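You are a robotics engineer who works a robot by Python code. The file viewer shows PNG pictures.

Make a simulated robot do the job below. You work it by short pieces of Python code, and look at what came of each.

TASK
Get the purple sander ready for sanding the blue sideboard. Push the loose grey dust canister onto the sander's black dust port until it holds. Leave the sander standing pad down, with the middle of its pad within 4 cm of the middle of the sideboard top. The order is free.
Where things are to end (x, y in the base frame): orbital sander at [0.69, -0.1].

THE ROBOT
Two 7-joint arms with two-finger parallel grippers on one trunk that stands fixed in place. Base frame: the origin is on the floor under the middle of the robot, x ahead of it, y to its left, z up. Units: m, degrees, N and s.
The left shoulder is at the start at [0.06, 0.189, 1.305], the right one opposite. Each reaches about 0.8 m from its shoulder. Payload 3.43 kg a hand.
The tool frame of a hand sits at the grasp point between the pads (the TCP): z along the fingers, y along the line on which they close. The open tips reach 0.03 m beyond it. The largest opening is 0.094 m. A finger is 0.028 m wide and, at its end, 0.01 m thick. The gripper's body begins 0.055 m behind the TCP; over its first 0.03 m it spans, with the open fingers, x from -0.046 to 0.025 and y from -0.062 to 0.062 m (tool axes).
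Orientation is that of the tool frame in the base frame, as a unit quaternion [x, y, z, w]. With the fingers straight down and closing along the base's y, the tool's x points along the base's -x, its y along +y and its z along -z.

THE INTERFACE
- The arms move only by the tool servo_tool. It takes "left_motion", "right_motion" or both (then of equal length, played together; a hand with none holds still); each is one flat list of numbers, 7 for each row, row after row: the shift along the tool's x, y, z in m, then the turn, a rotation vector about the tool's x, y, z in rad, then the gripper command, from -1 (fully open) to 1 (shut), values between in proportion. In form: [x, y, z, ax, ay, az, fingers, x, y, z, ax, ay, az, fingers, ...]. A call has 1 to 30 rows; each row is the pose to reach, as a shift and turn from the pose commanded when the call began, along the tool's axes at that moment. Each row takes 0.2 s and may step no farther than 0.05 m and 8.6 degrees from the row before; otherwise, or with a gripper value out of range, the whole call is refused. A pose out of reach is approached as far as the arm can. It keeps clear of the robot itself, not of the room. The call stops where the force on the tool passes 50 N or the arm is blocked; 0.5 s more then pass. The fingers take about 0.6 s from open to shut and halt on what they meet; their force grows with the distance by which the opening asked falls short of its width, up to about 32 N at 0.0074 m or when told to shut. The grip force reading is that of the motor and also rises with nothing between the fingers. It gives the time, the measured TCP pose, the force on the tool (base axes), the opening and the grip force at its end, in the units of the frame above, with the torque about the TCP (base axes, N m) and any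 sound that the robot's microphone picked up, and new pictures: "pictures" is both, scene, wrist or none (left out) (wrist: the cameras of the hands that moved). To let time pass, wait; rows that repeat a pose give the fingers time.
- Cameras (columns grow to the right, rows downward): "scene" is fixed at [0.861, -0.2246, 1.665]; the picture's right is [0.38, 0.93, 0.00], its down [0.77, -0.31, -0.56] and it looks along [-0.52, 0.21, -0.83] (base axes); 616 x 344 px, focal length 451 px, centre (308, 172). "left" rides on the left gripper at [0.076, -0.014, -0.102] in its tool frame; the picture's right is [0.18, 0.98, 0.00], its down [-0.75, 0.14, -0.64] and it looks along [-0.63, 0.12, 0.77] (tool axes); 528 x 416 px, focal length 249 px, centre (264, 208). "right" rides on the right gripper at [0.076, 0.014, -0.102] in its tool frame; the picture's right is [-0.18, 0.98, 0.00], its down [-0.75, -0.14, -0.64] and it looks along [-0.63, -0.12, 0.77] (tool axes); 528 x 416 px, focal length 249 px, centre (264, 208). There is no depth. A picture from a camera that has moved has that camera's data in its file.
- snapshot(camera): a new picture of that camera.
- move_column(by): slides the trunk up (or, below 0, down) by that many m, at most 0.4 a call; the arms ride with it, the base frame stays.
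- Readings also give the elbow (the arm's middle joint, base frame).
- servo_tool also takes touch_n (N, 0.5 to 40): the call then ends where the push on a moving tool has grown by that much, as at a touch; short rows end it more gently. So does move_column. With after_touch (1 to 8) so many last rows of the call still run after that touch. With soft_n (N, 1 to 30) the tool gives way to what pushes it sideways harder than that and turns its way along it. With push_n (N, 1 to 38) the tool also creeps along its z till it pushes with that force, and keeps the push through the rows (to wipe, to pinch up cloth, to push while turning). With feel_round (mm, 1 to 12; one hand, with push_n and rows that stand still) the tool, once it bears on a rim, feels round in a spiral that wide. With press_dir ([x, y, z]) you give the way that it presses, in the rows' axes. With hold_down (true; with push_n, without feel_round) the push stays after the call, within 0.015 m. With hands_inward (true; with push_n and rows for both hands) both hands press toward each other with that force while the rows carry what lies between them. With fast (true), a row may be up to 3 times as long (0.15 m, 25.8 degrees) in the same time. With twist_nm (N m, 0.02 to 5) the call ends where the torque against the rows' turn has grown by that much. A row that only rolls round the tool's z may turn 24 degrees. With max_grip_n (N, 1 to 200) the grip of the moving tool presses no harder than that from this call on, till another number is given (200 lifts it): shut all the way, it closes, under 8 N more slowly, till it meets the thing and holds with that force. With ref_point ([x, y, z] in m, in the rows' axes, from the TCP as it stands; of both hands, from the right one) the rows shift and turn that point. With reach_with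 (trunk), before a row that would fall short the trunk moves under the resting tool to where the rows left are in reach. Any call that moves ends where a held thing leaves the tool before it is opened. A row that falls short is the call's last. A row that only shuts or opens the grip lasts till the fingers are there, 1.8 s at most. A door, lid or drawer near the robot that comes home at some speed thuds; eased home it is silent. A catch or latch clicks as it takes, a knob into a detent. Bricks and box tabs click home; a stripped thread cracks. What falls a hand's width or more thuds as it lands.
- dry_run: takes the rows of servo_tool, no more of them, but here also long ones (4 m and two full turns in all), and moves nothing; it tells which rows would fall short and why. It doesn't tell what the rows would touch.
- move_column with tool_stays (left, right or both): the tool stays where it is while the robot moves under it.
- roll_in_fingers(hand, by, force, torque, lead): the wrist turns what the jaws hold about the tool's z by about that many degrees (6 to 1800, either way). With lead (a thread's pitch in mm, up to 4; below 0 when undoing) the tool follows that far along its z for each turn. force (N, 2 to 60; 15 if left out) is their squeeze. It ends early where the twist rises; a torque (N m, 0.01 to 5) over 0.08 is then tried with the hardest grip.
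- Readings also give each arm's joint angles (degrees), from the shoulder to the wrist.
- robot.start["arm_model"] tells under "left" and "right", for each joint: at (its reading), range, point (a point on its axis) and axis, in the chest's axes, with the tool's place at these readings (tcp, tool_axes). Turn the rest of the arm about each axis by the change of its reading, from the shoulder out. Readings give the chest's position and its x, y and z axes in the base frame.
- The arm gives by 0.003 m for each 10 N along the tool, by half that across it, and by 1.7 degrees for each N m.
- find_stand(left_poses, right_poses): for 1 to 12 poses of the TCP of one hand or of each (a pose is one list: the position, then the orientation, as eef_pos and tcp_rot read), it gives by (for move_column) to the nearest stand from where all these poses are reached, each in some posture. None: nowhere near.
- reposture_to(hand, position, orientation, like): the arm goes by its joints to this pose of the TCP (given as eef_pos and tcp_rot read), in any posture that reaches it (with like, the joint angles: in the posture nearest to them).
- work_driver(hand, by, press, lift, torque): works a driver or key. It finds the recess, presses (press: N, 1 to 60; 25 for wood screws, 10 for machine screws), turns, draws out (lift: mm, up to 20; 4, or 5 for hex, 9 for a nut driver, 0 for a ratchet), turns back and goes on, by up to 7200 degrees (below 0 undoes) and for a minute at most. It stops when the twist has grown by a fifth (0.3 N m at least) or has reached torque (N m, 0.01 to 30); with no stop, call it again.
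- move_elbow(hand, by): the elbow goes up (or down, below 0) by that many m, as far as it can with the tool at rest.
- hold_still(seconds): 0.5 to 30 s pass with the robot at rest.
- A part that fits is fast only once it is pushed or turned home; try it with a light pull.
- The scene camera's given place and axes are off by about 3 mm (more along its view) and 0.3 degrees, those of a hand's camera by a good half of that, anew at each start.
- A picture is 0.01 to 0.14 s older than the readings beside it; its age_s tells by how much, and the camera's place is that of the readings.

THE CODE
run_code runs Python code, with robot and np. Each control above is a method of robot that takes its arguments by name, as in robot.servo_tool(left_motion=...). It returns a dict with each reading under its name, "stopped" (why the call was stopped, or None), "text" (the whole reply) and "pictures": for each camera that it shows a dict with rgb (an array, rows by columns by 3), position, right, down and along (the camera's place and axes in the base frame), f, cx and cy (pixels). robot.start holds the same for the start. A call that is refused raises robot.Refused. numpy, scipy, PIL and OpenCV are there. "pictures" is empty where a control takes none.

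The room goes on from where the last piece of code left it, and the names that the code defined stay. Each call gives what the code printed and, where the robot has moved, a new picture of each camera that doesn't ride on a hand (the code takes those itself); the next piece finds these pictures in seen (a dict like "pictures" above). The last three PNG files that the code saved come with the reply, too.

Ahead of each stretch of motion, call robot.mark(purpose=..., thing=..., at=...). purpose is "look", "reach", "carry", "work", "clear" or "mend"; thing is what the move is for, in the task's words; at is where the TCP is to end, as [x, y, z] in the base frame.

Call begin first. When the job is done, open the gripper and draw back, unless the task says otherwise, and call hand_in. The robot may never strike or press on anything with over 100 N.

Request:
begin()

```text
The code runs in /workdir/runs/start0.
time: 0.0
left_eef_pos: [0.3997, 0.106, 1.1496]
left_tcp_rot: [0.0, 1.0, 0.0, -0.001]
left_ft_force: [0.3, 0.8, -0.2]
left_ft_torque: [0.02, 0.03, 0.0]
left_width: 0.094
left_gripper_force: 0.0
left_joint angles: [-13.6, 18.0, 18.2, 110.5, 0.0, 33.2, 13.7]
left_elbow: [0.2265, 0.1478, 1.5638]
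right_eef_pos: [0.374, -0.1764, 1.2194]
right_tcp_rot: [0.0, 1.0, 0.002, -0.001]
right_ft_force: [-0.7, -0.3, 0.3]
right_ft_torque: [0.01, 0.03, -0.04]
right_width: 0.0937
right_gripper_force: 0.0
right_joint angles: [-2.2, 9.6, 7.4, 121.1, 0.0, 41.9, 2.2]
right_elbow: [0.168, -0.1846, 1.6034]
trunk travel left (down, up): [-0.877, 0.113]
chest position: [0.0019, -0.0004, 1.3046]
chest axes: [[1.0, 0.0004, -0.0013], [-0.0004, 1.0, 0.0002], [0.0013, -0.0002, 1.0]]
at 0 s; pictures: scene
```

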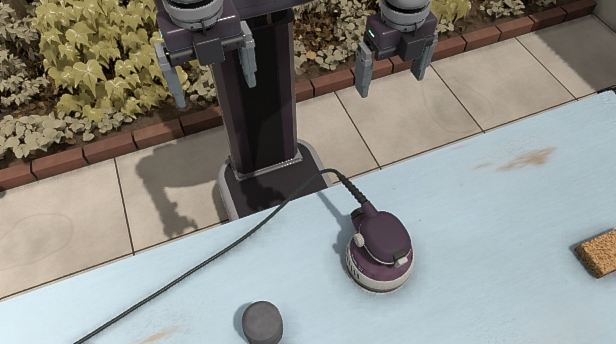

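```python
from PIL import Image
import os, json
print(robot.start.keys())
print(robot.start['text'])
print(robot.start['arm_model'])
P={}
for c in ['scene','left','right']:
    r=robot.snapshot(camera=c)
    p=r['pictures'][c]; P[c]=p
    print(c,{k:v for k,v in p.items() if k!='rgb'})
    im=Image.fromarray(p['rgb']); im.resize((im.width*2,im.height*2),Image.LANCZOS).save(c+'0.png')
```

```text
dict_keys(['stopped', 'text', 'time', 'left_eef_pos', 'left_tcp_rot', 'left_ft_force', 'left_ft_torque', 'left_width', 'left_gripper_force', 'left_joint angles', 'left_elbow', 'right_eef_pos', 'right_tcp_rot', 'right_ft_force', 'right_ft_torque', 'right_width', 'right_gripper_force', 'right_joint angles', 'right_elbow', 'trunk travel left (down, up)', 'chest position', 'chest axes', 'pictures', 'arm_model'])
time: 0.0
left_eef_pos: [0.3997, 0.106, 1.1496]
left_tcp_rot: [0.0, 1.0, 0.0, -0.001]
left_ft_force: [0.3, 0.8, -0.2]
left_ft_torque: [0.02, 0.03, 0.0]
left_width: 0.094
left_gripper_force: 0.0
left_joint angles: [-13.6, 18.0, 18.2, 110.5, 0.0, 33.2, 13.7]
left_elbow: [0.2265, 0.1478, 1.5638]
right_eef_pos: [0.374, -0.1764, 1.2194]
right_tcp_rot: [0.0, 1.0, 0.002, -0.001]
right_ft_force: [-0.7, -0.3, 0.3]
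right_ft_torque: [0.01, 0.03, -0.04]
right_width: 0.0937
right_gripper_force: 0.0
right_joint angles: [-2.2, 9.6, 7.4, 121.1, 0.0, 41.9, 2.2]
right_elbow: [0.168, -0.1846, 1.6034]
trunk travel left (down, up): [-0.877, 0.113]
chest position: [0.0019, -0.0004, 1.3046]
chest axes: [[1.0, 0.0004, -0.0013], [-0.0004, 1.0, 0.0002], [0.0013, -0.0002, 1.0]]
{'left': {'at': [-13.64, 18.01, 18.25, 110.48, -0.01, 33.24, 13.67], 'range': [[-129.0, 129.0], [-18.0, 155.0], [-26.0, 95.0], [2.0, 147.0], [-164.0, 164.0], [-115.0, 55.0], [-172.0, 172.0]], 'point': [[0.0584, 0.1891, -0.0996], [0.0583, 0.1891, 0.0004], [0.1058, 0.1775, 0.1515], [0.2241, 0.1488, 0.2591], [0.2985, 0.1308, 0.2059], [0.3967, 0.107, 0.0522], [0.3968, 0.107, -0.0178]], 'axis': [[-0.0013, 0.0002, 1.0], [0.2358, 0.9718, 0.0001], [0.2358, 0.9718, 0.0001], [0.2358, 0.9718, 0.0001], [-0.534, 0.1294, 0.8355], [0.2359, 0.9718, 0.0002], [-0.0015, 0.0001, 1.0]], 'slides': [False, False, False, False, False, False, False], 'tcp': [0.397, 0.107, -0.1528], 'tool_axes': [[-1.0, -0.0003, -0.0015], [-0.0003, 1.0, -0.0001], [0.0015, -0.0001, -1.0]]}, 'right': {'at': [-2.23, 9.62, 7.43, 121.06, -0.02, 41.87, 2.23], 'range': [[-129.0, 129.0], [-18.0, 155.0], [-26.0, 95.0], [2.0, 147.0], [-164.0, 164.0], [-115.0, 55.0], [-172.0, 172.0]], 'point': [[0.0584, -0.1886, -0.0995], [0.0583, -0.1886, 0.0005], [0.0846, -0.1875, 0.1571], [0.1641, -0.1844, 0.2988], [0.2477, -0.1812, 0.2576], [0.3706, -0.1764, 0.1208], [0.3707, -0.1764, 0.0508]], 'axis': [[0.0013, -0.0002, -1.0], [-0.0388, 0.9992, -0.0002], [-0.0388, 0.9992, -0.0002], [-0.0388, 0.9992, -0.0002], [0.6681, 0.0258, -0.7436], [-0.0391, 0.9992, -0.0005], [0.0016, -0.0004, -1.0]], 'slides': [False, False, False, False, False, False, False], 'tcp': [0.3709, -0.1765, -0.0842], 'tool_axes':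 [[-1.0, -0.0003, -0.0016], [-0.0003, 1.0, -0.0004], [0.0016, -0.0004, -1.0]]}}
scene {'position': array([ 0.861 , -0.2246,  1.665 ]), 'right': array([0.3775, 0.926 , 0.    ]), 'down': array([ 0.7675, -0.3129, -0.5595]), 'along': array([-0.5181,  0.2112, -0.8288]), 'f': 450.7, 'cx': 308.0, 'cy': 172.0, 'age_s': 0.035}
left {'position': array([0.3232, 0.0924, 1.2518]), 'right': array([-1.852e-01,  9.827e-01, -7.000e-04]), 'down': array([0.7535, 0.1424, 0.6419]), 'along': array([ 0.6309,  0.1183, -0.7668]), 'f': 248.7, 'cx': 264.0, 'cy': 208.0, 'age_s': 0.036}
right {'position': array([ 0.2972, -0.1614,  1.3221]), 'right': array([ 1.845e-01,  9.828e-01, -3.000e-04]), 'down': array([ 0.754 , -0.1413,  0.6415]), 'along': array([ 0.6303, -0.1186, -0.7672]), 'f': 248.7, 'cx': 264.0, 'cy': 208.0, 'age_s': 0.049}
at 0 s; pictures: scene0.png, left0.png, right0.png
```

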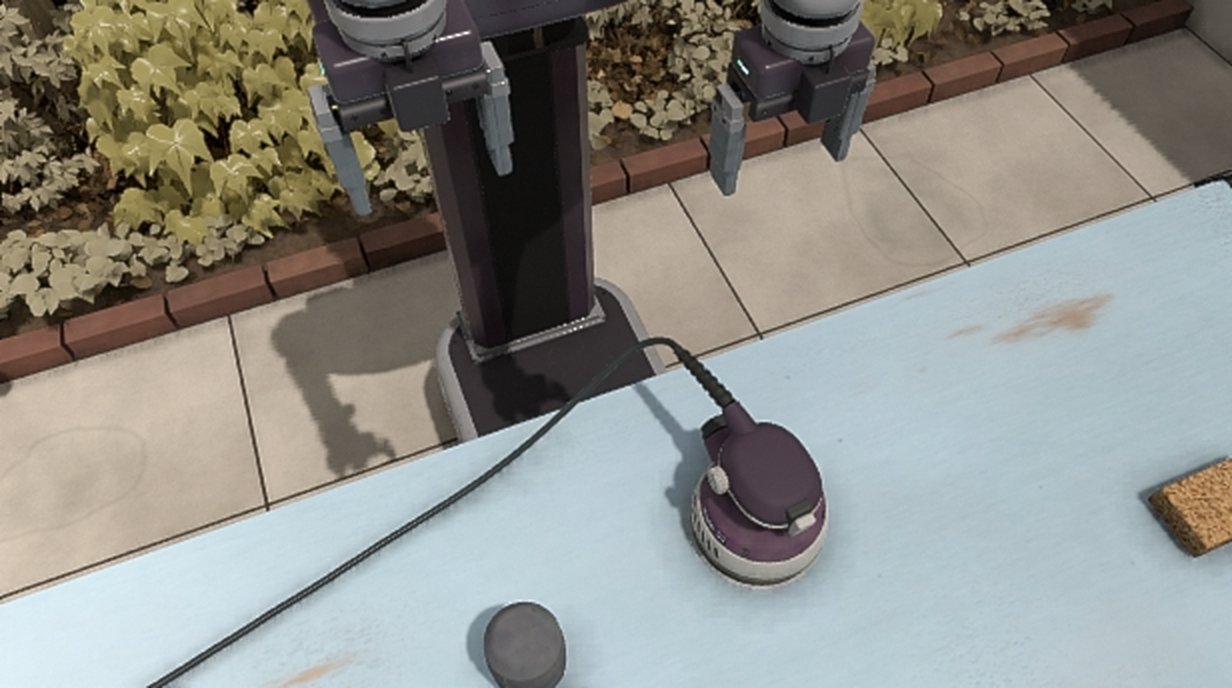

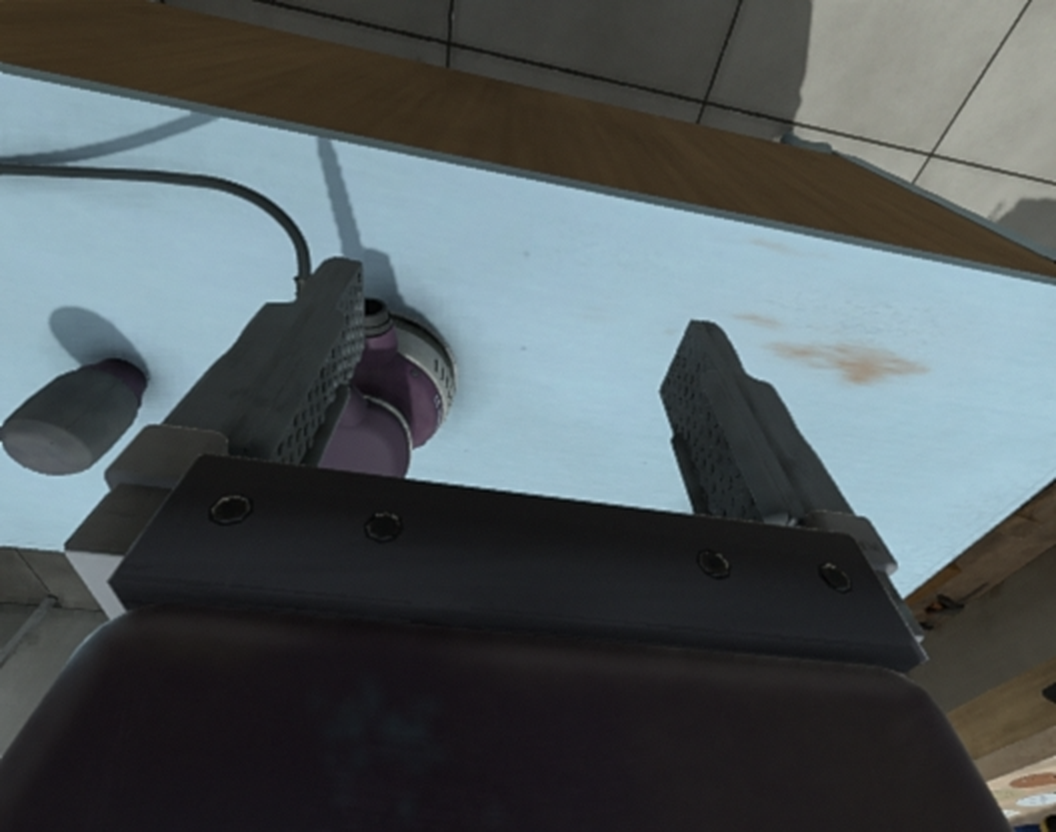

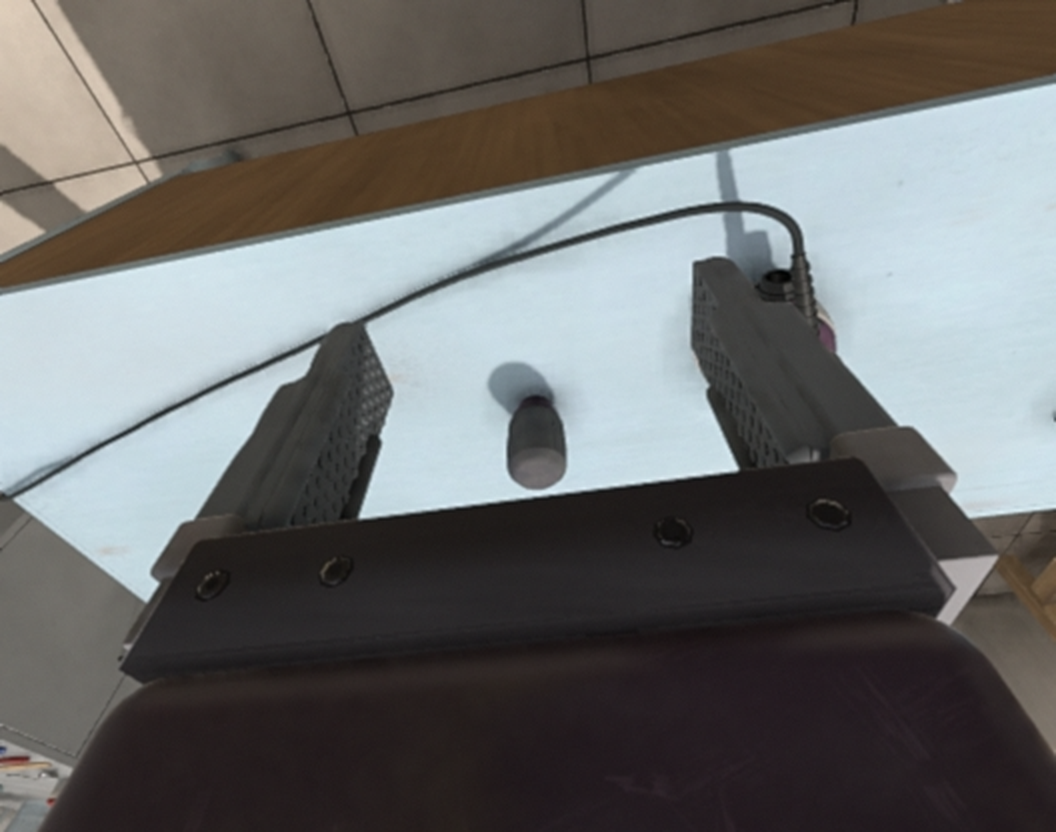

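```python
from PIL import ImageDraw
from scipy.spatial.transform import Rotation as Rot, Slerp
def crop(p,box,s,name,pts=None,gain=1.0,grid=10,gamma=1.0):
    a=p['rgb'].astype(float)/255
    a=np.clip((a*gain)**gamma,0,1)
    im=Image.fromarray((a*255).astype(np.uint8)).crop(box); im=im.resize((im.width*s,im.height*s),Image.BICUBIC)
    d=ImageDraw.Draw(im)
    if grid:
        for x in range((box[0]+grid-1)//grid*grid,box[2],grid):
            X=(x-box[0])*s; d.line([(X,0),(X,8)],fill=(255,255,0)); d.text((X+2,8),str(x),fill=(255,0,0))
        for y in range((box[1]+grid-1)//grid*grid,box[3],grid):
            Y=(y-box[1])*s; d.line([(0,Y),(8,Y)],fill=(255,255,0)); d.text((10,Y),str(y),fill=(255,0,0))
    if pts is not None:
        for q in pts:
            X=(q[0]-box[0])*s;Y=(q[1]-box[1])*s; d.ellipse([X-1,Y-1,X+1,Y+1],fill=(0,255,0))
    im.save(name)
def ray(p,u,v):
    d=p['along']+p['right']*(u-p['cx'])/p['f']+p['down']*(v-p['cy'])/p['f']
    return np.array(p['position']),d/np.linalg.norm(d)
def onz(p,u,v,z):
    o,d=ray(p,u,v); return o+d*(z-o[2])/d[2]
def proj(p,X):
    X=np.asarray(X)-p['position']; z=X@p['along']
    return np.stack([p['cx']+p['f']*(X@p['right'])/z,p['cy']+p['f']*(X@p['down'])/z],-1)
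def tri(obs):
    A=np.zeros((3,3));b=np.zeros(3)
    for p,u,v in obs:
        o,d=ray(p,u,v);M=np.eye(3)-np.outer(d,d);A+=M;b+=M@o
    X=np.linalg.solve(A,b)
    return X,[np.round(proj(p,X)-[u,v],1) for p,u,v in obs]
def avg(c,n=6):
    ps=[robot.snapshot(camera=c)['pictures'][c] for i in range(n)]
    p=dict(ps[-1]);p['rgb']=np.mean([q['rgb'] for q in ps],0).round().astype(np.uint8);return p
np.set_printoptions(precision=4,suppress=True)
crop(P['scene'],(310,160,440,305),7,'a.png',gamma=0.75)
crop(P['left'],(130,120,250,245),8,'b.png',gamma=0.75)
crop(P['right'],(340,90,440,190),9,'c.png',gamma=0.75)
```

```text
at 0 s; pictures: a.png, b.png, c.png
```

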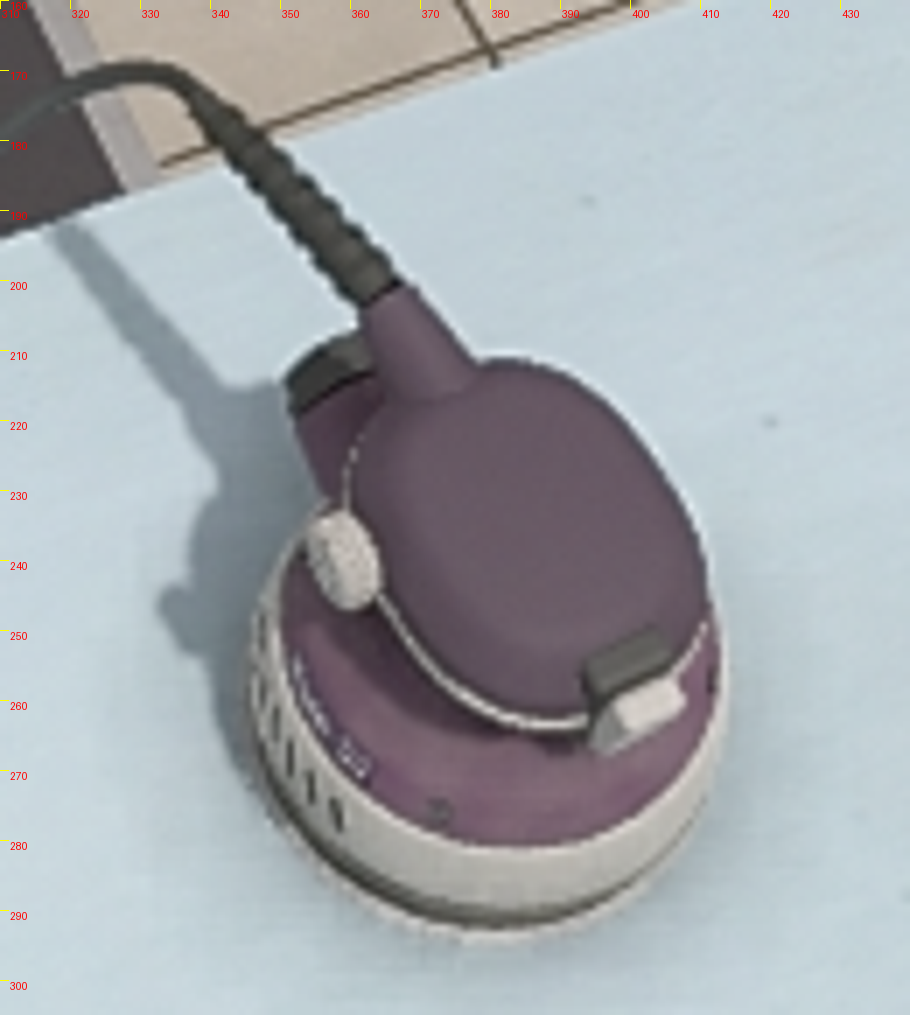

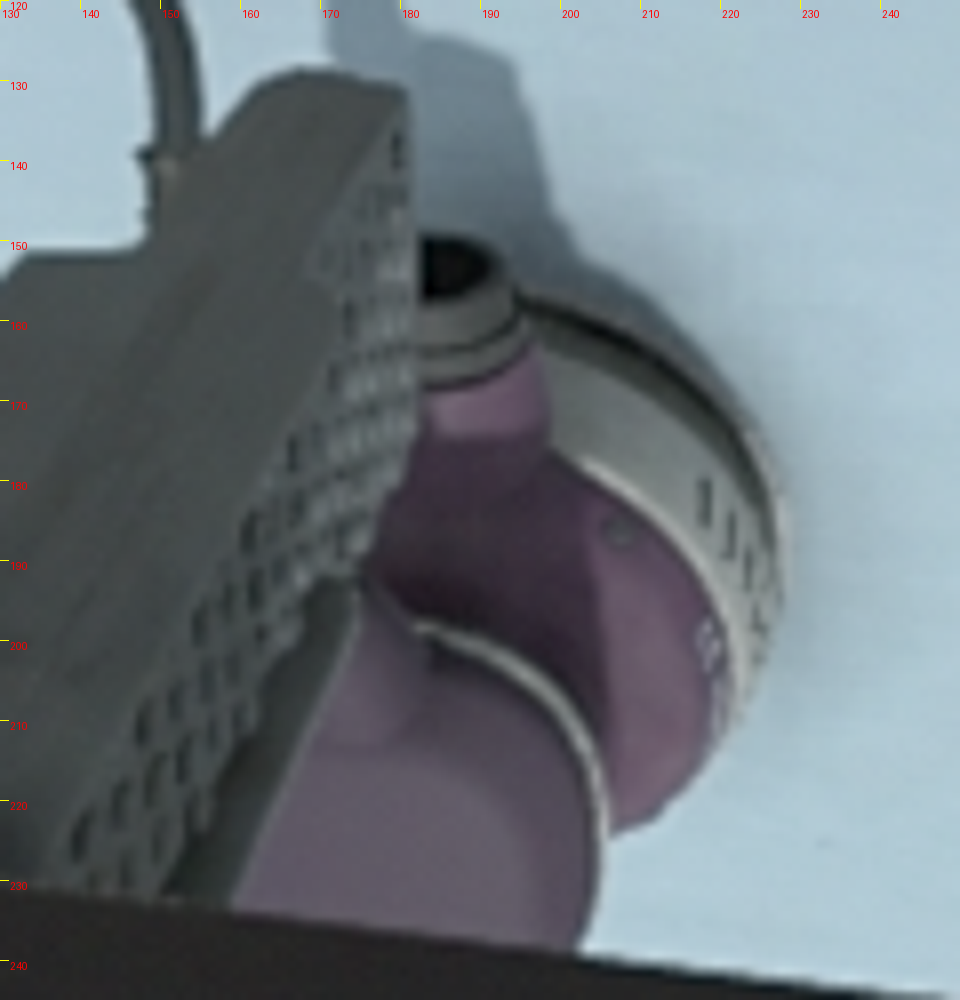

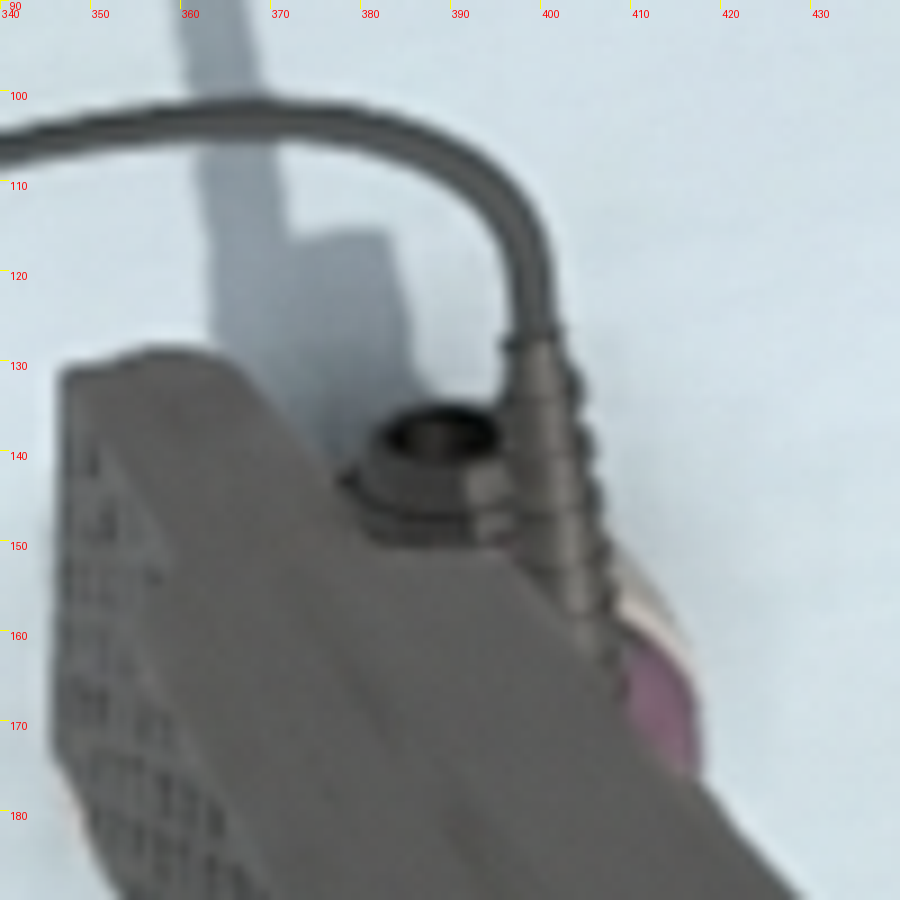

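```python
crop(P['scene'],(220,284,300,344),12,'a.png',gamma=0.75)
crop(P['left'],(0,145,100,245),9,'b.png',gamma=0.75)
crop(P['right'],(230,175,310,255),11,'c.png',gamma=0.75)
```

```text
at 0 s; pictures: a.png, b.png, c.png
```

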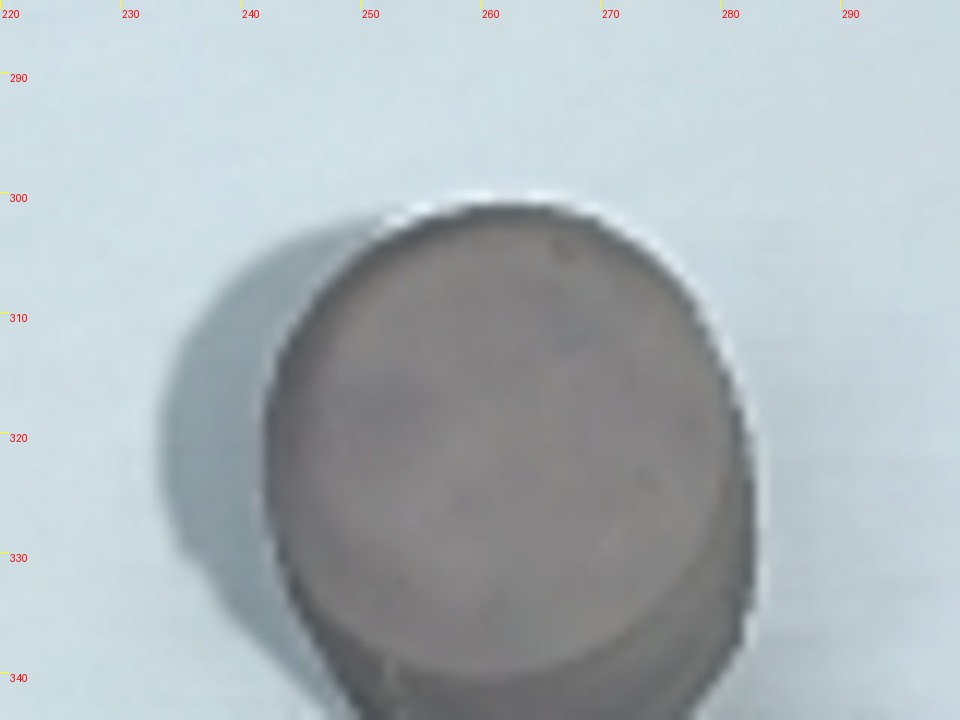

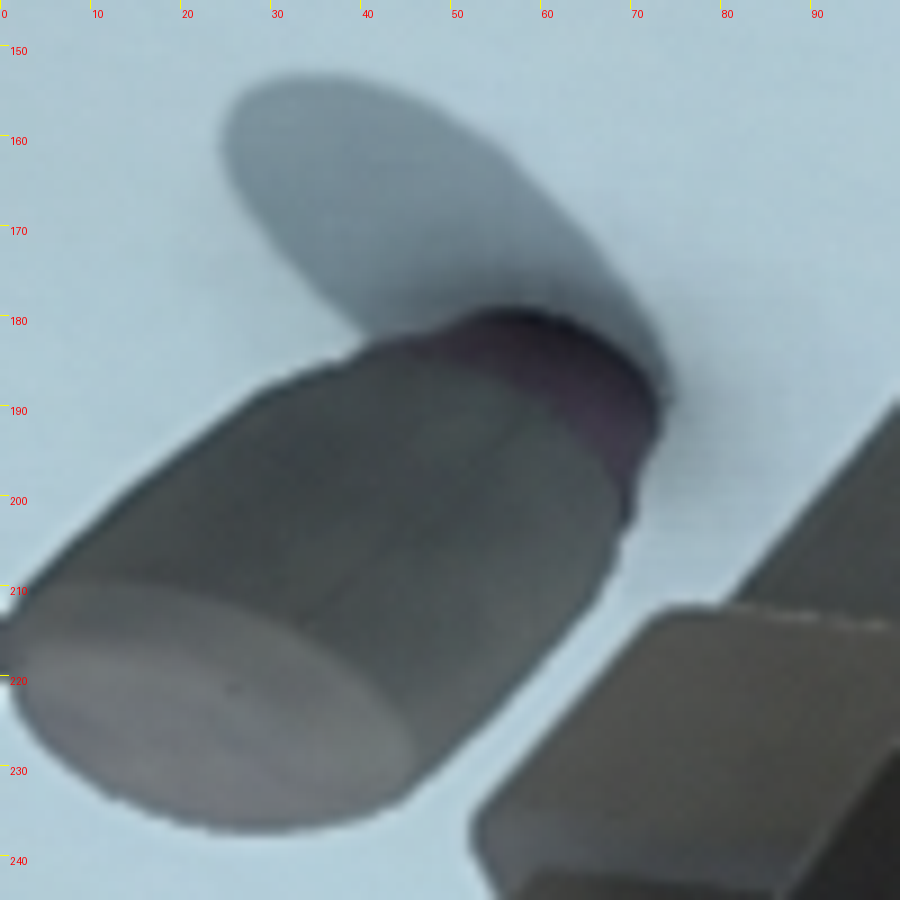

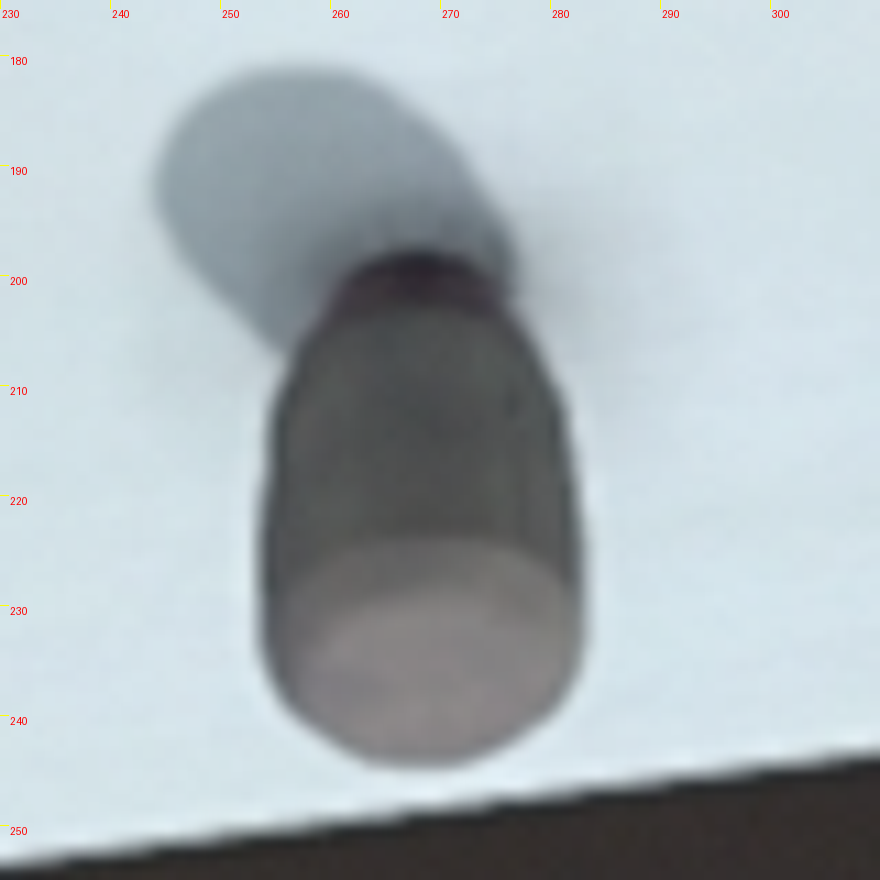

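```python
S,L,R=P['scene'],P['left'],P['right']
print('spot1',tri([(S,394,188.6),(L,263.3,127.5),(R,450.3,92)]))
print('spot2',tri([(S,420,220.2),(L,262,174)]))
print('can top',tri([(S,261.5,319.5),(L,21.5,226.5),(R,268.3,235.8)]))
print('can speck',tri([(S,267,304.7),(L,26.2,221.4)]))
print('can bottom',tri([(L,59.5,189.5),(R,268,205)]))
print('port',tri([(L,183,153.3),(R,389,138.3)]))
print('relief end',tri([(S,338,174.5),(L,152,139.5),(R,399.2,127.5)]))
```

```text
spot1 (array([0.4722, 0.1222, 0.8777]), [array([-1.2, -0.3]), array([2. , 0.5]), array([-1.,  1.])])
spot2 (array([0.5569, 0.1347, 0.8766]), [array([-1.3,  0.2]), array([1.2, 0.8])])
can top (array([ 0.6519, -0.2185,  0.9796]), [array([-2.3, -0.5]), array([2.4, 0.3]), array([0.4, 0.3])])
can speck (array([ 0.6353, -0.2029,  0.9838]), [array([-1.8, -0.6]), array([2.4, 0.8])])
can bottom (array([ 0.6447, -0.2176,  0.8913]), [array([ 0. , -0.2]), array([0. , 0.1])])
port (array([0.5087, 0.01  , 0.9309]), [array([-0. , -0.1]), array([-0. ,  0.1])])
relief end (array([ 0.4634, -0.0058,  0.9911]), [array([-0.8, -0.6]), array([2.1, 0.5]), array([-0.9,  0.8])])
at 0 s; pictures: none, as the robot has not moved
```

```python
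S=avg('scene',8);L=avg('left',8);R=avg('right',8)
zt=0.877
for nm,p,pts in [('S',S,[(0,301),(235,221),(333,187),(598,93)]),('L',L,[(0,36),(264,88),(527,143),(20,274),(450,298),(527,240)]),('R',R,[(0,147),(264,93),(527,42),(4,249),(72,298),(500,258)])]:
    print(nm,[onz(p,*q,zt).round(3).tolist() for q in pts])
# pad outline in scene
def c2p(box,s,pts): return [(box[0]+x/s,box[1]+y/s) for x,y in pts]
def circ(pts):
    pts=np.array(pts)[:,:2];A=np.c_[2*pts,np.ones(len(pts))];b=(pts**2).sum(1);x=np.linalg.lstsq(A,b,rcond=None)[0];return x[:2],np.sqrt(x[2]+x[0]**2+x[1]**2)
bS=(310,160);bL=(130,120)
ringS=c2p(bS,7,[(283,570),(278,620),(292,690),(340,770),(420,828),(520,847),(610,825),(680,770),(715,700),(720,640)])
ringL=c2p(bL,8,[(580,465),(640,505),(690,565),(720,630),(730,690),(725,730)])
for z in [0.905,0.91,0.915,0.92,0.925]:
    print(z,circ([onz(S,*q,z) for q in ringS]),circ([onz(L,*q,z) for q in ringL]))
seamS=c2p(bS,7,[(362,430),(347,490),(385,600),(430,670),(490,712),(540,724),(585,720),(680,668),(705,625)])
seamL=c2p(bL,8,[(415,625),(480,643),(540,683),(580,735),(600,795),(605,830)])
for z in [0.97,0.98,0.99]:
    print(z,np.array([onz(S,*q,z)[:2] for q in seamS]).round(3).tolist(),np.array([onz(L,*q,z)[:2] for q in seamL]).round(3).tolist())
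    print(' dial',[onz(S,*q,z).round(3) for q in c2p(bS,7,[(345,560),(325,513),(365,605)])],'switch',onz(S,*c2p(bS,7,[(640,712)])[0],z))
crop(S,(310,160,440,305),7,'a.png',gamma=0.6)
crop(L,(130,120,250,245),8,'b.png',gamma=0.5)
crop(S,(140,0,450,120),4,'c.png',gamma=0.6)
```

```text
S [[0.418, -0.632, 0.877], [0.422, -0.201, 0.877], [0.422, 0.01, 0.877], [0.419, 0.705, 0.877]]
L [[0.418, -0.225, 0.877], [0.416, 0.11, 0.877], [0.419, 0.541, 0.877], [0.96, -0.416, 0.877], [0.859, 0.726, 0.877], [0.614, 0.736, 0.877]]
R [[0.417, -0.704, 0.877], [0.415, -0.184, 0.877], [0.417, 0.216, 0.877], [0.675, -0.949, 0.877], [0.93, -0.934, 0.877], [0.964, 0.386, 0.877]]
0.905 (array([0.5958, 0.0272]), np.float64(0.05727978733942478)) (array([0.6226, 0.0027]), np.float64(0.06666545537328834))
0.91 (array([0.5975, 0.0255]), np.float64(0.05690294663324237)) (array([0.6183, 0.004 ]), np.float64(0.0657043040559027))
0.915 (array([0.5993, 0.0239]), np.float64(0.05652610592706509)) (array([0.6139, 0.0053]), np.float64(0.06474315273853849))
0.92 (array([0.601 , 0.0222]), np.float64(0.056149265220882656)) (array([0.6096, 0.0065]), np.float64(0.06378200142116336))
0.925 (array([0.6028, 0.0206]), np.float64(0.05577242451470154)) (array([0.6053, 0.0078]), np.float64(0.06282085010378248))
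0.97 [[0.557, -0.0], [0.571, -0.011], [0.601, -0.015], [0.621, -0.013], [0.636, -0.005], [0.643, 0.004], [0.646, 0.015], [0.643, 0.041], [0.635, 0.052]] [[0.559, 0.017], [0.561, 0.028], [0.568, 0.039], [0.58, 0.047], [0.594, 0.051], [0.603, 0.052]]
 dial [array([ 0.588, -0.02 ,  0.97 ]), array([ 0.574, -0.019,  0.97 ]), array([ 0.6 , -0.02,  0.97])] switch [0.6488 0.0274 0.97  ]
0.98 [[0.562, -0.004], [0.575, -0.014], [0.604, -0.018], [0.624, -0.016], [0.639, -0.008], [0.646, 0.001], [0.649, 0.011], [0.646, 0.038], [0.638, 0.048]] [[0.55, 0.02], [0.552, 0.031], [0.56, 0.041], [0.571, 0.048], [0.585, 0.052], [0.594, 0.054]]
 dial [array([ 0.591, -0.023,  0.98 ]), array([ 0.579, -0.022,  0.98 ]), array([ 0.604, -0.023,  0.98 ])] switch [0.6518 0.0238 0.98  ]
0.99 [[0.566, -0.007], [0.579, -0.017], [0.608, -0.021], [0.628, -0.02], [0.642, -0.011], [0.649, -0.002], [0.652, 0.008], [0.649, 0.034], [0.642, 0.044]] [[0.542, 0.022], [0.544, 0.033], [0.551, 0.043], [0.561, 0.05], [0.575, 0.054], [0.584, 0.055]]
 dial [array([ 0.595, -0.026,  0.99 ]), array([ 0.583, -0.025,  0.99 ]), array([ 0.607, -0.026,  0.99 ])] switch [0.6549 0.0201 0.99  ]
at 0 s; pictures: a.png, b.png, c.png
```

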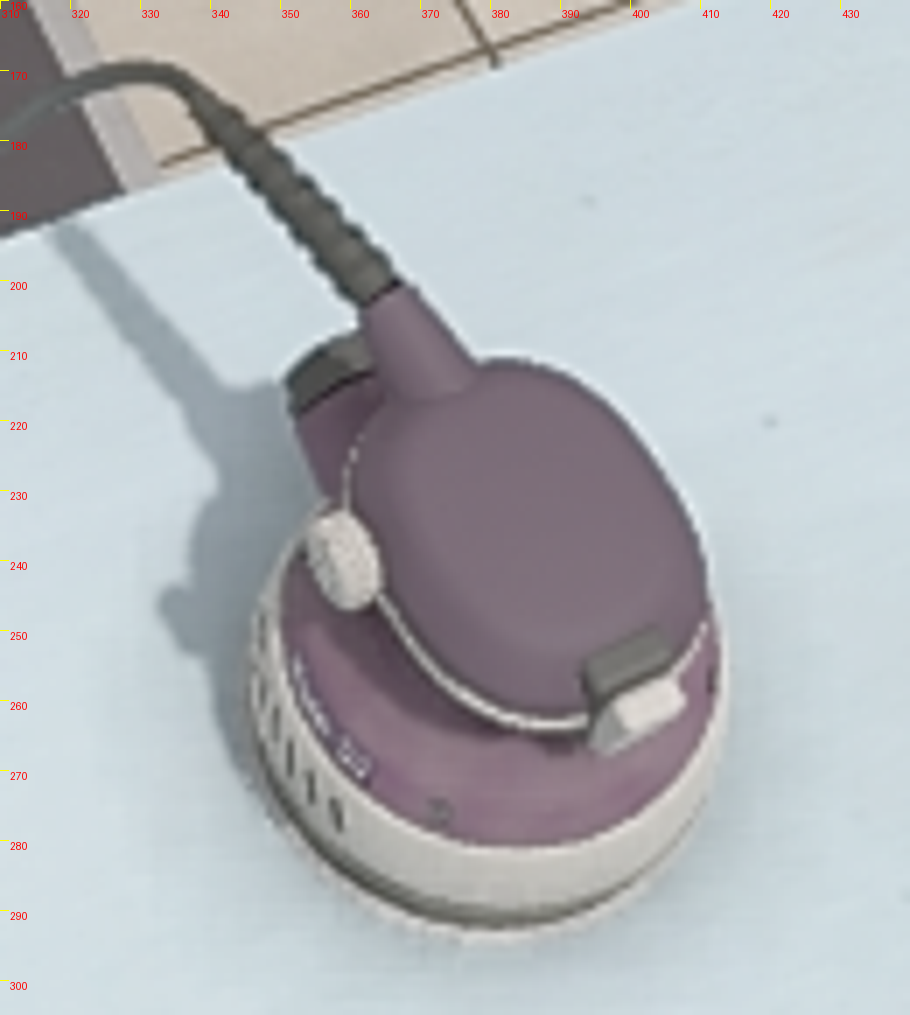

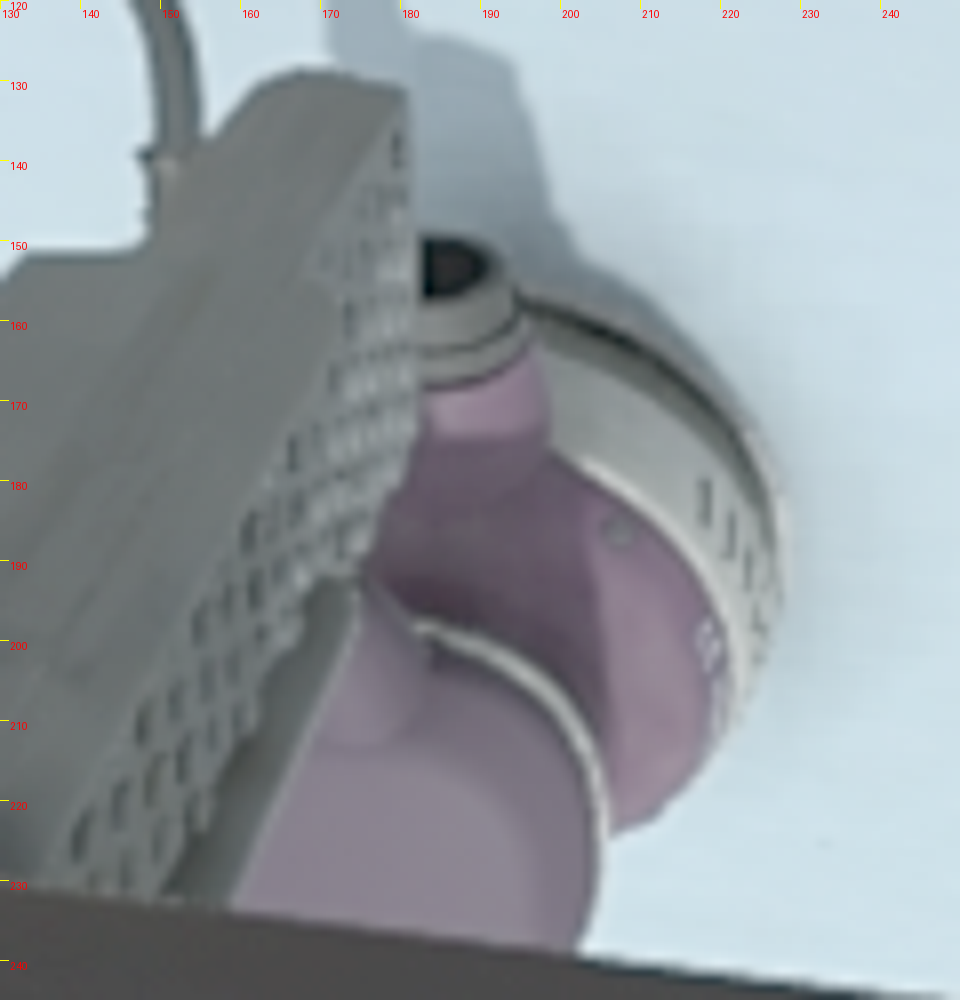

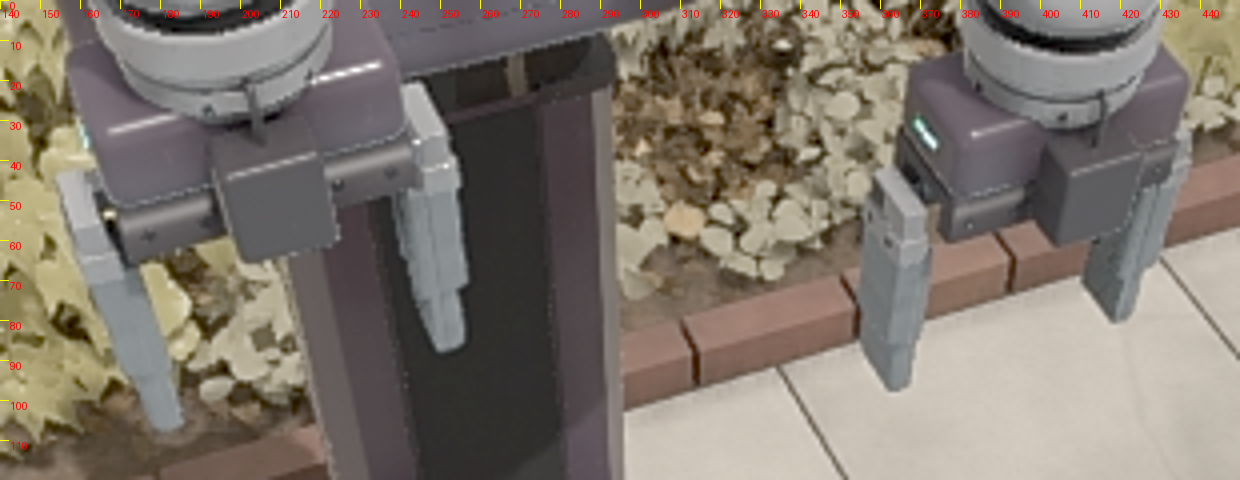

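```python
from scipy.optimize import least_squares
AM=robot.start['arm_model']; CH0=np.array(robot.start['chest position'])
def fk(h,q,ch):
    m=AM[h];Rm=np.eye(3);t=np.zeros(3);pts=[]
    for i in range(7):
        a=np.array(m['axis'][i]);a=a/np.linalg.norm(a);p=np.array(m['point'][i])
        pts.append(Rm@p+t+ch)
        Ri=Rot.from_rotvec(a*np.radians(q[i]-m['at'][i])).as_matrix()
        t=Rm@(p-Ri@p)+t;Rm=Rm@Ri
    return Rm@np.array(m['tcp'])+t+ch,Rot.from_matrix(Rm@np.array(m['tool_axes']).T),np.array(pts)
def ik(h,p,r,q0,ch):
    rg=np.array(AM[h]['range'])
    def f(q):
        a,b,_=fk(h,q,ch);return np.r_[(a-p)*1000,(b*r.inv()).as_rotvec()*300,(q-q0)*0.01,(q[2]-q[3]*0.25)*0.01]
    s=least_squares(f,np.clip(q0,rg[:,0]+.01,rg[:,1]-.01),bounds=(rg[:,0],rg[:,1]));return s.x,np.linalg.norm(s.fun[:6])
def Rz(a):return Rot.from_euler('z',a,degrees=True)
def Ry(a):return Rot.from_euler('y',a,degrees=True)
def Rx(a):return Rot.from_euler('x',a,degrees=True)
DOWN=Rot.from_quat([0,1,0,0])
def ori(az,tilt):return Rz(az)*Ry(-tilt)*DOWN
aC=45
RgL=ori(-34.6,aC); canP=np.array([0.648,-0.218,0.955]); pgL=canP-RgL.apply([0,0,0.006])
def insL(psi,roll): return Rz(psi)*Rx(-roll)*Ry(-(90-aC))*DOWN*Rz(180)
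d_tool=RgL.inv().apply([0,0,-1]);print(d_tool,insL(-20,20).apply(d_tool),insL(-20,20).apply([0,0,1]))
ch=CH0+[0,0,-0.13]
print('L grasp',ik('left',pgL,RgL,np.array(AM['left']['at']),ch))
for psi in [-25,-15,-5]:
    c=np.array([0.687,-0.1,0.877]);f=Rz(psi).apply([1,0,0])
    qr,e=ik('right',c+f*0.02+[0,0,0.103],ori(psi,28),np.array(AM['right']['at']),ch);print(psi,'R',qr.round(),round(e,1),fk('right',qr,ch)[2][[3,5]].round(3).tolist())
    for roll in [15,25]:
      for back in [0.0,0.1]:
        ql,e=ik('left',c-f*(0.155+back)+[0,0,0.058],insL(psi,roll),np.array([-20,30,20,100,0,-30,150.]),ch);print('   L',roll,back,ql.round(),round(e,1),fk('left',ql,ch)[2][[3,5]].round(3).tolist())
def pose(p,r):return list(map(float,np.r_[p,r.as_quat()]))
psi=-15;f=Rz(psi).apply([1,0,0])
print(robot.find_stand(left_poses=[pose(pgL,RgL),pose(c-f*0.155+[0,0,0.058],insL(psi,20)),pose(c-f*0.255+[0,0,0.058],insL(psi,20))],right_poses=[pose([0.62,0.022,0.98],ori(9,28)),pose(c+f*0.02+[0,0,0.103],ori(psi,28))])['text'])
```

```text
[0.7071 0.     0.7071] [ 0.9397 -0.342   0.    ] [ 0.5817 -0.4691 -0.6645]
L grasp (array([-34.7079,  75.407 ,   2.6603,  43.1058,  -0.2018,  13.8843,
         0.3001]), np.float64(0.00636902708190164))
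-25 R [-12.  71.  -1.  45. -24.  44.  52.] 0.0 [[0.365, -0.123, 1.246], [0.618, -0.068, 1.161]]
   L 15 0.0 [-19.  15.  95.  26.  92.  15.  95.] 0.0 [[0.228, 0.131, 1.243], [0.431, 0.061, 1.075]]
   L 15 0.1 [-29.  -9.  95.  61.  20.  -9. 172.] 68.9 [[0.178, 0.123, 1.309], [0.333, 0.038, 1.101]]
   L 25 0.0 [-16.  28.  60.  63. 122.  29.  66.] 0.0 [[0.285, 0.126, 1.286], [0.441, 0.082, 1.066]]
   L 25 0.1 [-12.  19.  59.  92. 138.  42.  43.] 0.0 [[0.268, 0.143, 1.326], [0.35, 0.125, 1.066]]
-15 R [-11.  69.   0.  49. -20.  38.  39.] 0.0 [[0.363, -0.129, 1.257], [0.613, -0.08, 1.161]]
   L 15 0.0 [-28.  14.  95.  26.  28.  -1. 172.] 10.3 [[0.217, 0.106, 1.244], [0.408, 0.004, 1.079]]
   L 15 0.1 [-35.  -7.  95.  62.  33. -15. 172.] 30.8 [[0.174, 0.108, 1.304], [0.312, 0.012, 1.09]]
   L 25 0.0 [-23.  14.  95.  29. 122.  13.  81.] 0.0 [[0.223, 0.119, 1.244], [0.413, 0.037, 1.066]]
   L 25 0.1 [-35.  -8.  95.  58.  39.  -9. 172.] 66.7 [[0.173, 0.109, 1.306], [0.324, 0.004, 1.105]]
-5 R [-10.  67.   1.  51. -12.  34.  24.] 0.0 [[0.362, -0.137, 1.264], [0.611, -0.093, 1.161]]
   L 15 0.0 [-34.  24.  66.  56.  40. -17. 172.] 0.0 [[0.245, 0.063, 1.283], [0.391, -0.036, 1.075]]
   L 15 0.1 [-43.   0.  91.  61.  48. -23. 172.] 0.0 [[0.176, 0.081, 1.296], [0.292, -0.028, 1.075]]
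   L 25 0.0 [-32.  17.  95.  24.  44.  -6. 172.] 8.3 [[0.213, 0.094, 1.237], [0.396, -0.02, 1.07]]
   L 25 0.1 [-42.  -3.  95.  54.  52. -18. 172.] 33.1 [[0.17, 0.088, 1.293], [0.302, -0.032, 1.086]]
by: None
at 0 s; pictures: scene
```

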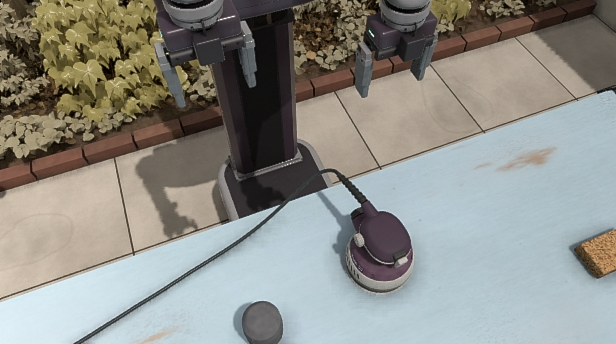

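```python
def fs(l=None,r=None):
    k={}
    if l:k['left_poses']=[pose(*x) for x in l]
    if r:k['right_poses']=[pose(*x) for x in r]
    return robot.find_stand(**k)['text'].replace('\n',' | ')
for a in [40,45,50,55,60,70]:
    r_=ori(-34.6,a);print('Lgrasp',a,fs(l=[(canP-r_.apply([0,0,0.006]),r_)]))
for a in [0,5,10,15,20,25]:
    r_=ori(-3,a);print('Rgrasp',a,fs(r=[(canP+[0,0,0.01],r_)]))
for psi in [8,-10,-25]:
    f=Rz(psi).apply([1,0,0])
    print('Rplace',psi,[ (a,fs(r=[(c+f*0.02+[0,0,0.103],ori(psi,a))])) for a in [20,25,28,32,36]])
for psi in [-25,-15,0]:
    f=Rz(psi).apply([1,0,0])
    print('Lins',psi,[ (ro,b,fs(l=[(c-f*(0.155+b)+[0,0,0.058],insL(psi,ro))])) for ro in [20,30] for b in [0,0.1]])
```

```text
Lgrasp 40 by: None
Lgrasp 45 by: None
Lgrasp 50 by: -0.2
Lgrasp 55 by: -0.2
Lgrasp 60 by: -0.2
Lgrasp 70 by: -0.3
Rgrasp 0 by: None
Rgrasp 5 by: None
Rgrasp 10 by: -0.1
Rgrasp 15 by: -0.1
Rgrasp 20 by: -0.1
Rgrasp 25 by: -0.1
Rplace 8 [(20, 'by: None'), (25, 'by: None'), (28, 'by: -0.1'), (32, 'by: -0.1'), (36, 'by: -0.1')]
Rplace -10 [(20, 'by: None'), (25, 'by: None'), (28, 'by: -0.1'), (32, 'by: -0.1'), (36, 'by: -0.1')]
Rplace -25 [(20, 'by: None'), (25, 'by: None'), (28, 'by: None'), (32, 'by: -0.1'), (36, 'by: -0.1')]
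Lins -25 [(20, 0, 'by: 0.0'), (20, 0.1, 'by: 0.0'), (30, 0, 'by: 0.0'), (30, 0.1, 'by: 0.0')]
Lins -15 [(20, 0, 'by: 0.0'), (20, 0.1, 'by: 0.0'), (30, 0, 'by: 0.0'), (30, 0.1, 'by: 0.0')]
Lins 0 [(20, 0, 'by: 0.0'), (20, 0.1, 'by: 0.0'), (30, 0, 'by: 0.0'), (30, 0.1, 'by: 0.0')]
at 0 s; pictures: scene
```

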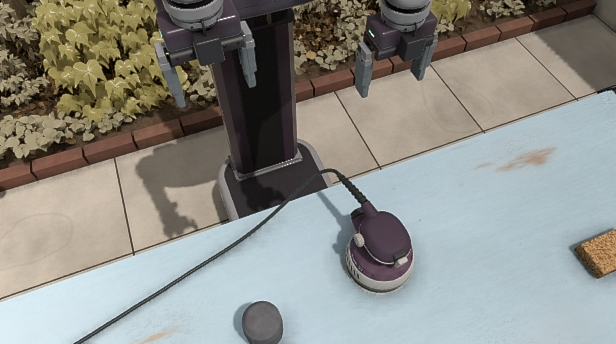

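```python
st=robot.start
def cur(h,s=None):
    s=s or st;return np.array(s[h+'_eef_pos']),Rot.from_quat(s[h+'_tcp_rot'])
def rows(base,poses):
    p0,r0=base;out=[]
    for p,r,g in poses: out+=list(r0.inv().apply(np.array(p)-p0))+list((r0.inv()*r).as_rotvec())+[g]
    return [float(x) for x in out]
def dry(Lp=None,Rp=None,dz=0):
    k={};sh=np.array([0,0,dz])
    if Lp:k['left_motion']=rows(cur('left'),[(np.array(p)+sh,r,g) for p,r,g in Lp])
    if Rp:k['right_motion']=rows(cur('right'),[(np.array(p)+sh,r,g) for p,r,g in Rp])
    return robot.dry_run(**k)['text']
DZ=0.17
for a,az in [(40,-35),(45,-35),(42,-48),(45,-48),(48,-48),(52,-48)]:
    r_=ori(az,a);p_=canP-r_.apply([0,0,0.006]);print(a,az,dry([(p_-r_.apply([0,0,0.09]),r_,-1),(p_,r_,-1)],dz=DZ))
```

```text
40 -35 every row is in reach
45 -35 every row is in reach
42 -48 every row is in reach
45 -48 every row is in reach
48 -48 every row is in reach
52 -48 every row is in reach
at 0 s; pictures: scene
```

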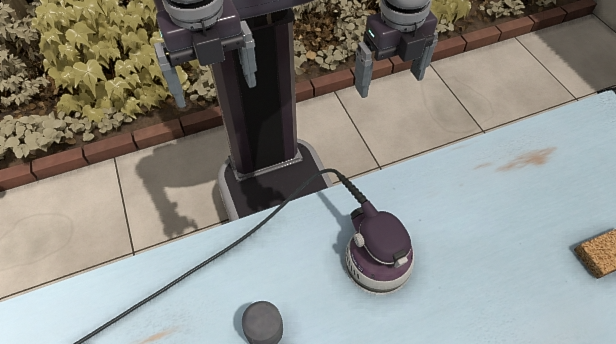

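```python
aC=46;azC=-48
RgL=ori(azC,aC);pgL=canP-RgL.apply([0,0,0.006])
for DZ in [0.13,0.17]:
 for psi,roll in [(-25,25),(-20,25),(-30,20)]:
  f=Rz(psi).apply([1,0,0]);c=np.array([0.686,-0.1,0.877]);Ri=insL(psi,roll)
  r0=(cur('right')[0]-[0,0,DZ],cur('right')[1],-1)
  Rs=ori(9,30);ps=np.array([0.62,0.022,0.98]);Rt=ori(psi,30);pt=c+f*0.02+[0,0,0.103]
  wait=(np.array([0.44,0.19,1.03]),Ri,1)
  mid=Slerp([0,1],Rot.concatenate([RgL,Ri]))(0.45)
  Lp=[(pgL-RgL.apply([0,0,0.1]),RgL,-1),(pgL,RgL,-1),(pgL+[-0.03,0.03,0.14],RgL,1),(np.array([0.53,0.0,1.13]),mid,1),wait,wait,wait,wait,wait,wait,(c-f*0.22+[0,0,0.058],Ri,1),(c-f*0.15+[0,0,0.058],Ri,1)]
  Rp=[r0]*5+[(ps-Rs.apply([0,0,0.1]),Rs,-1),(ps,Rs,-1),(ps+[0,0,0.03],Rs,1),(pt+[0,0,.03],Rt,1),(pt,Rt,1),(pt,Rt,1),(pt,Rt,1)]
  print(DZ,psi,roll,np.degrees((RgL.inv()*Ri).as_rotvec()).round(),dry(Lp,Rp,DZ))
  ch=CH0-[0,0,DZ];q=np.array(AM['left']['at'])
  prev=(cur('left')[0]-[0,0,DZ],cur('left')[1])
  for p_,r_,g in Lp[:5]+Lp[-2:]:
    sl=Slerp([0,1],Rot.concatenate([prev[1],r_]));m6=99
    for t in np.linspace(0,1,7)[1:]:
        q,e=ik('left',prev[0]*(1-t)+p_*t,sl(t),q,ch);m6=min(m6,abs(q[5]))
    prev=(p_,r_);print('    ',q.round(),round(e,1),round(m6))
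```

```text
0.13 -25 25 [ -4.  -2. 147.] every row is in reach
     [-29.  41.  31.  56.  62.  16. -75.] 0.0 13
     [-31.  76.   5.  39.  39.  20. -49.] 0.0 15
     [-30.  47.  13.  57.  36.  22. -46.] 0.0 19
     [ -12.    8.   34.   91.   80.   25. -170.] 0.0 19
     [  23.   12.   38.  110.  -90.  -46. -120.] 0.0 6
     [ -14.   38.   29.  104.  -40.  -42. -139.] 0.0 42
     [ -16.   47.   22.   91.  -48.  -34. -126.] 0.0 34
0.13 -20 25 [ -5.   3. 143.] every row is in reach
     [-29.  41.  31.  56.  62.  16. -75.] 0.0 13
     [-31.  76.   5.  39.  39.  20. -49.] 0.0 15
     [-30.  47.  13.  57.  36.  22. -46.] 0.0 19
     [ -13.    7.   34.   91.   76.   23. -165.] 0.0 19
     [  22.   10.   39.  113.  -82.  -44. -122.] 0.0 5
     [ -19.   37.   29.  106.  -28.  -43. -142.] 0.0 43
     [ -19.   46.   22.   93.  -35.  -33. -132.] 0.0 33
0.13 -30 20 [ -2.  -2. 153.] every row is in reach
     [-29.  41.  31.  56.  62.  16. -75.] 0.0 13
     [-31.  76.   5.  39.  39.  20. -49.] 0.0 15
     [-30.  47.  13.  57.  36.  22. -46.] 0.0 19
     [ -12.    9.   33.   91.   77.   26. -171.] 0.0 20
     [  22.    8.   43.  106.  -94.  -45. -121.] 0.0 33
     [ -11.   38.   29.  102.  -47.  -39. -141.] 0.0 39
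     [ -14.   47.   21.   90.  -55.  -32. -128.] 0.0 32
0.17 -25 25 [ -4.  -2. 147.] every row is in reach
     [-29.  39.  25.  61.  52.  17. -65.] 0.0 16
     [-31.  70.   7.  40.  34.  22. -44.] 0.0 17
     [-30.  44.  12.  55.  29.  27. -39.] 0.0 22
     [ -12.    5.   31.   90.   67.   27. -156.] 0.0 23
     [  23.   -3.   51.  101. -101.  -47. -104.] 0.0 31
     [ -14.   29.   31.  105.  -45.  -38. -133.] 0.0 38
     [ -16.   40.   22.   93.  -53.  -31. -120.] 0.0 31
0.17 -20 25 [ -5.   3. 143.] every row is in reach
     [-29.  39.  25.  61.  52.  17. -65.] 0.0 16
     [-31.  70.   7.  40.  34.  22. -44.] 0.0 17
     [-30.  44.  12.  55.  29.  27. -39.] 0.0 22
     [ -13.    5.   30.   90.   62.   25. -149.] 0.0 22
     [  22.    7.   31.  117.  -89.  -44. -113.] 0.0 10
     [ -19.   29.   30.  108.  -31.  -38. -138.] 0.0 38
     [ -19.   39.   23.   95.  -40.  -29. -127.] 0.0 29
0.17 -30 20 [ -2.  -2. 153.] every row is in reach
     [-29.  39.  25.  61.  52.  17. -65.] 0.0 16
     [-31.  70.   7.  40.  34.  22. -44.] 0.0 17
     [-30.  44.  12.  55.  29.  27. -39.] 0.0 22
     [ -12.    6.   30.   90.   65.   28. -157.] 0.0 23
     [  22.   -4.   50.  101. -104.  -46. -107.] 0.0 33
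     [ -11.   30.   30.  104.  -52.  -36. -135.] 0.0 36
     [ -14.   40.   22.   92.  -61.  -29. -121.] 0.0 29
at 0 s; pictures: scene
```

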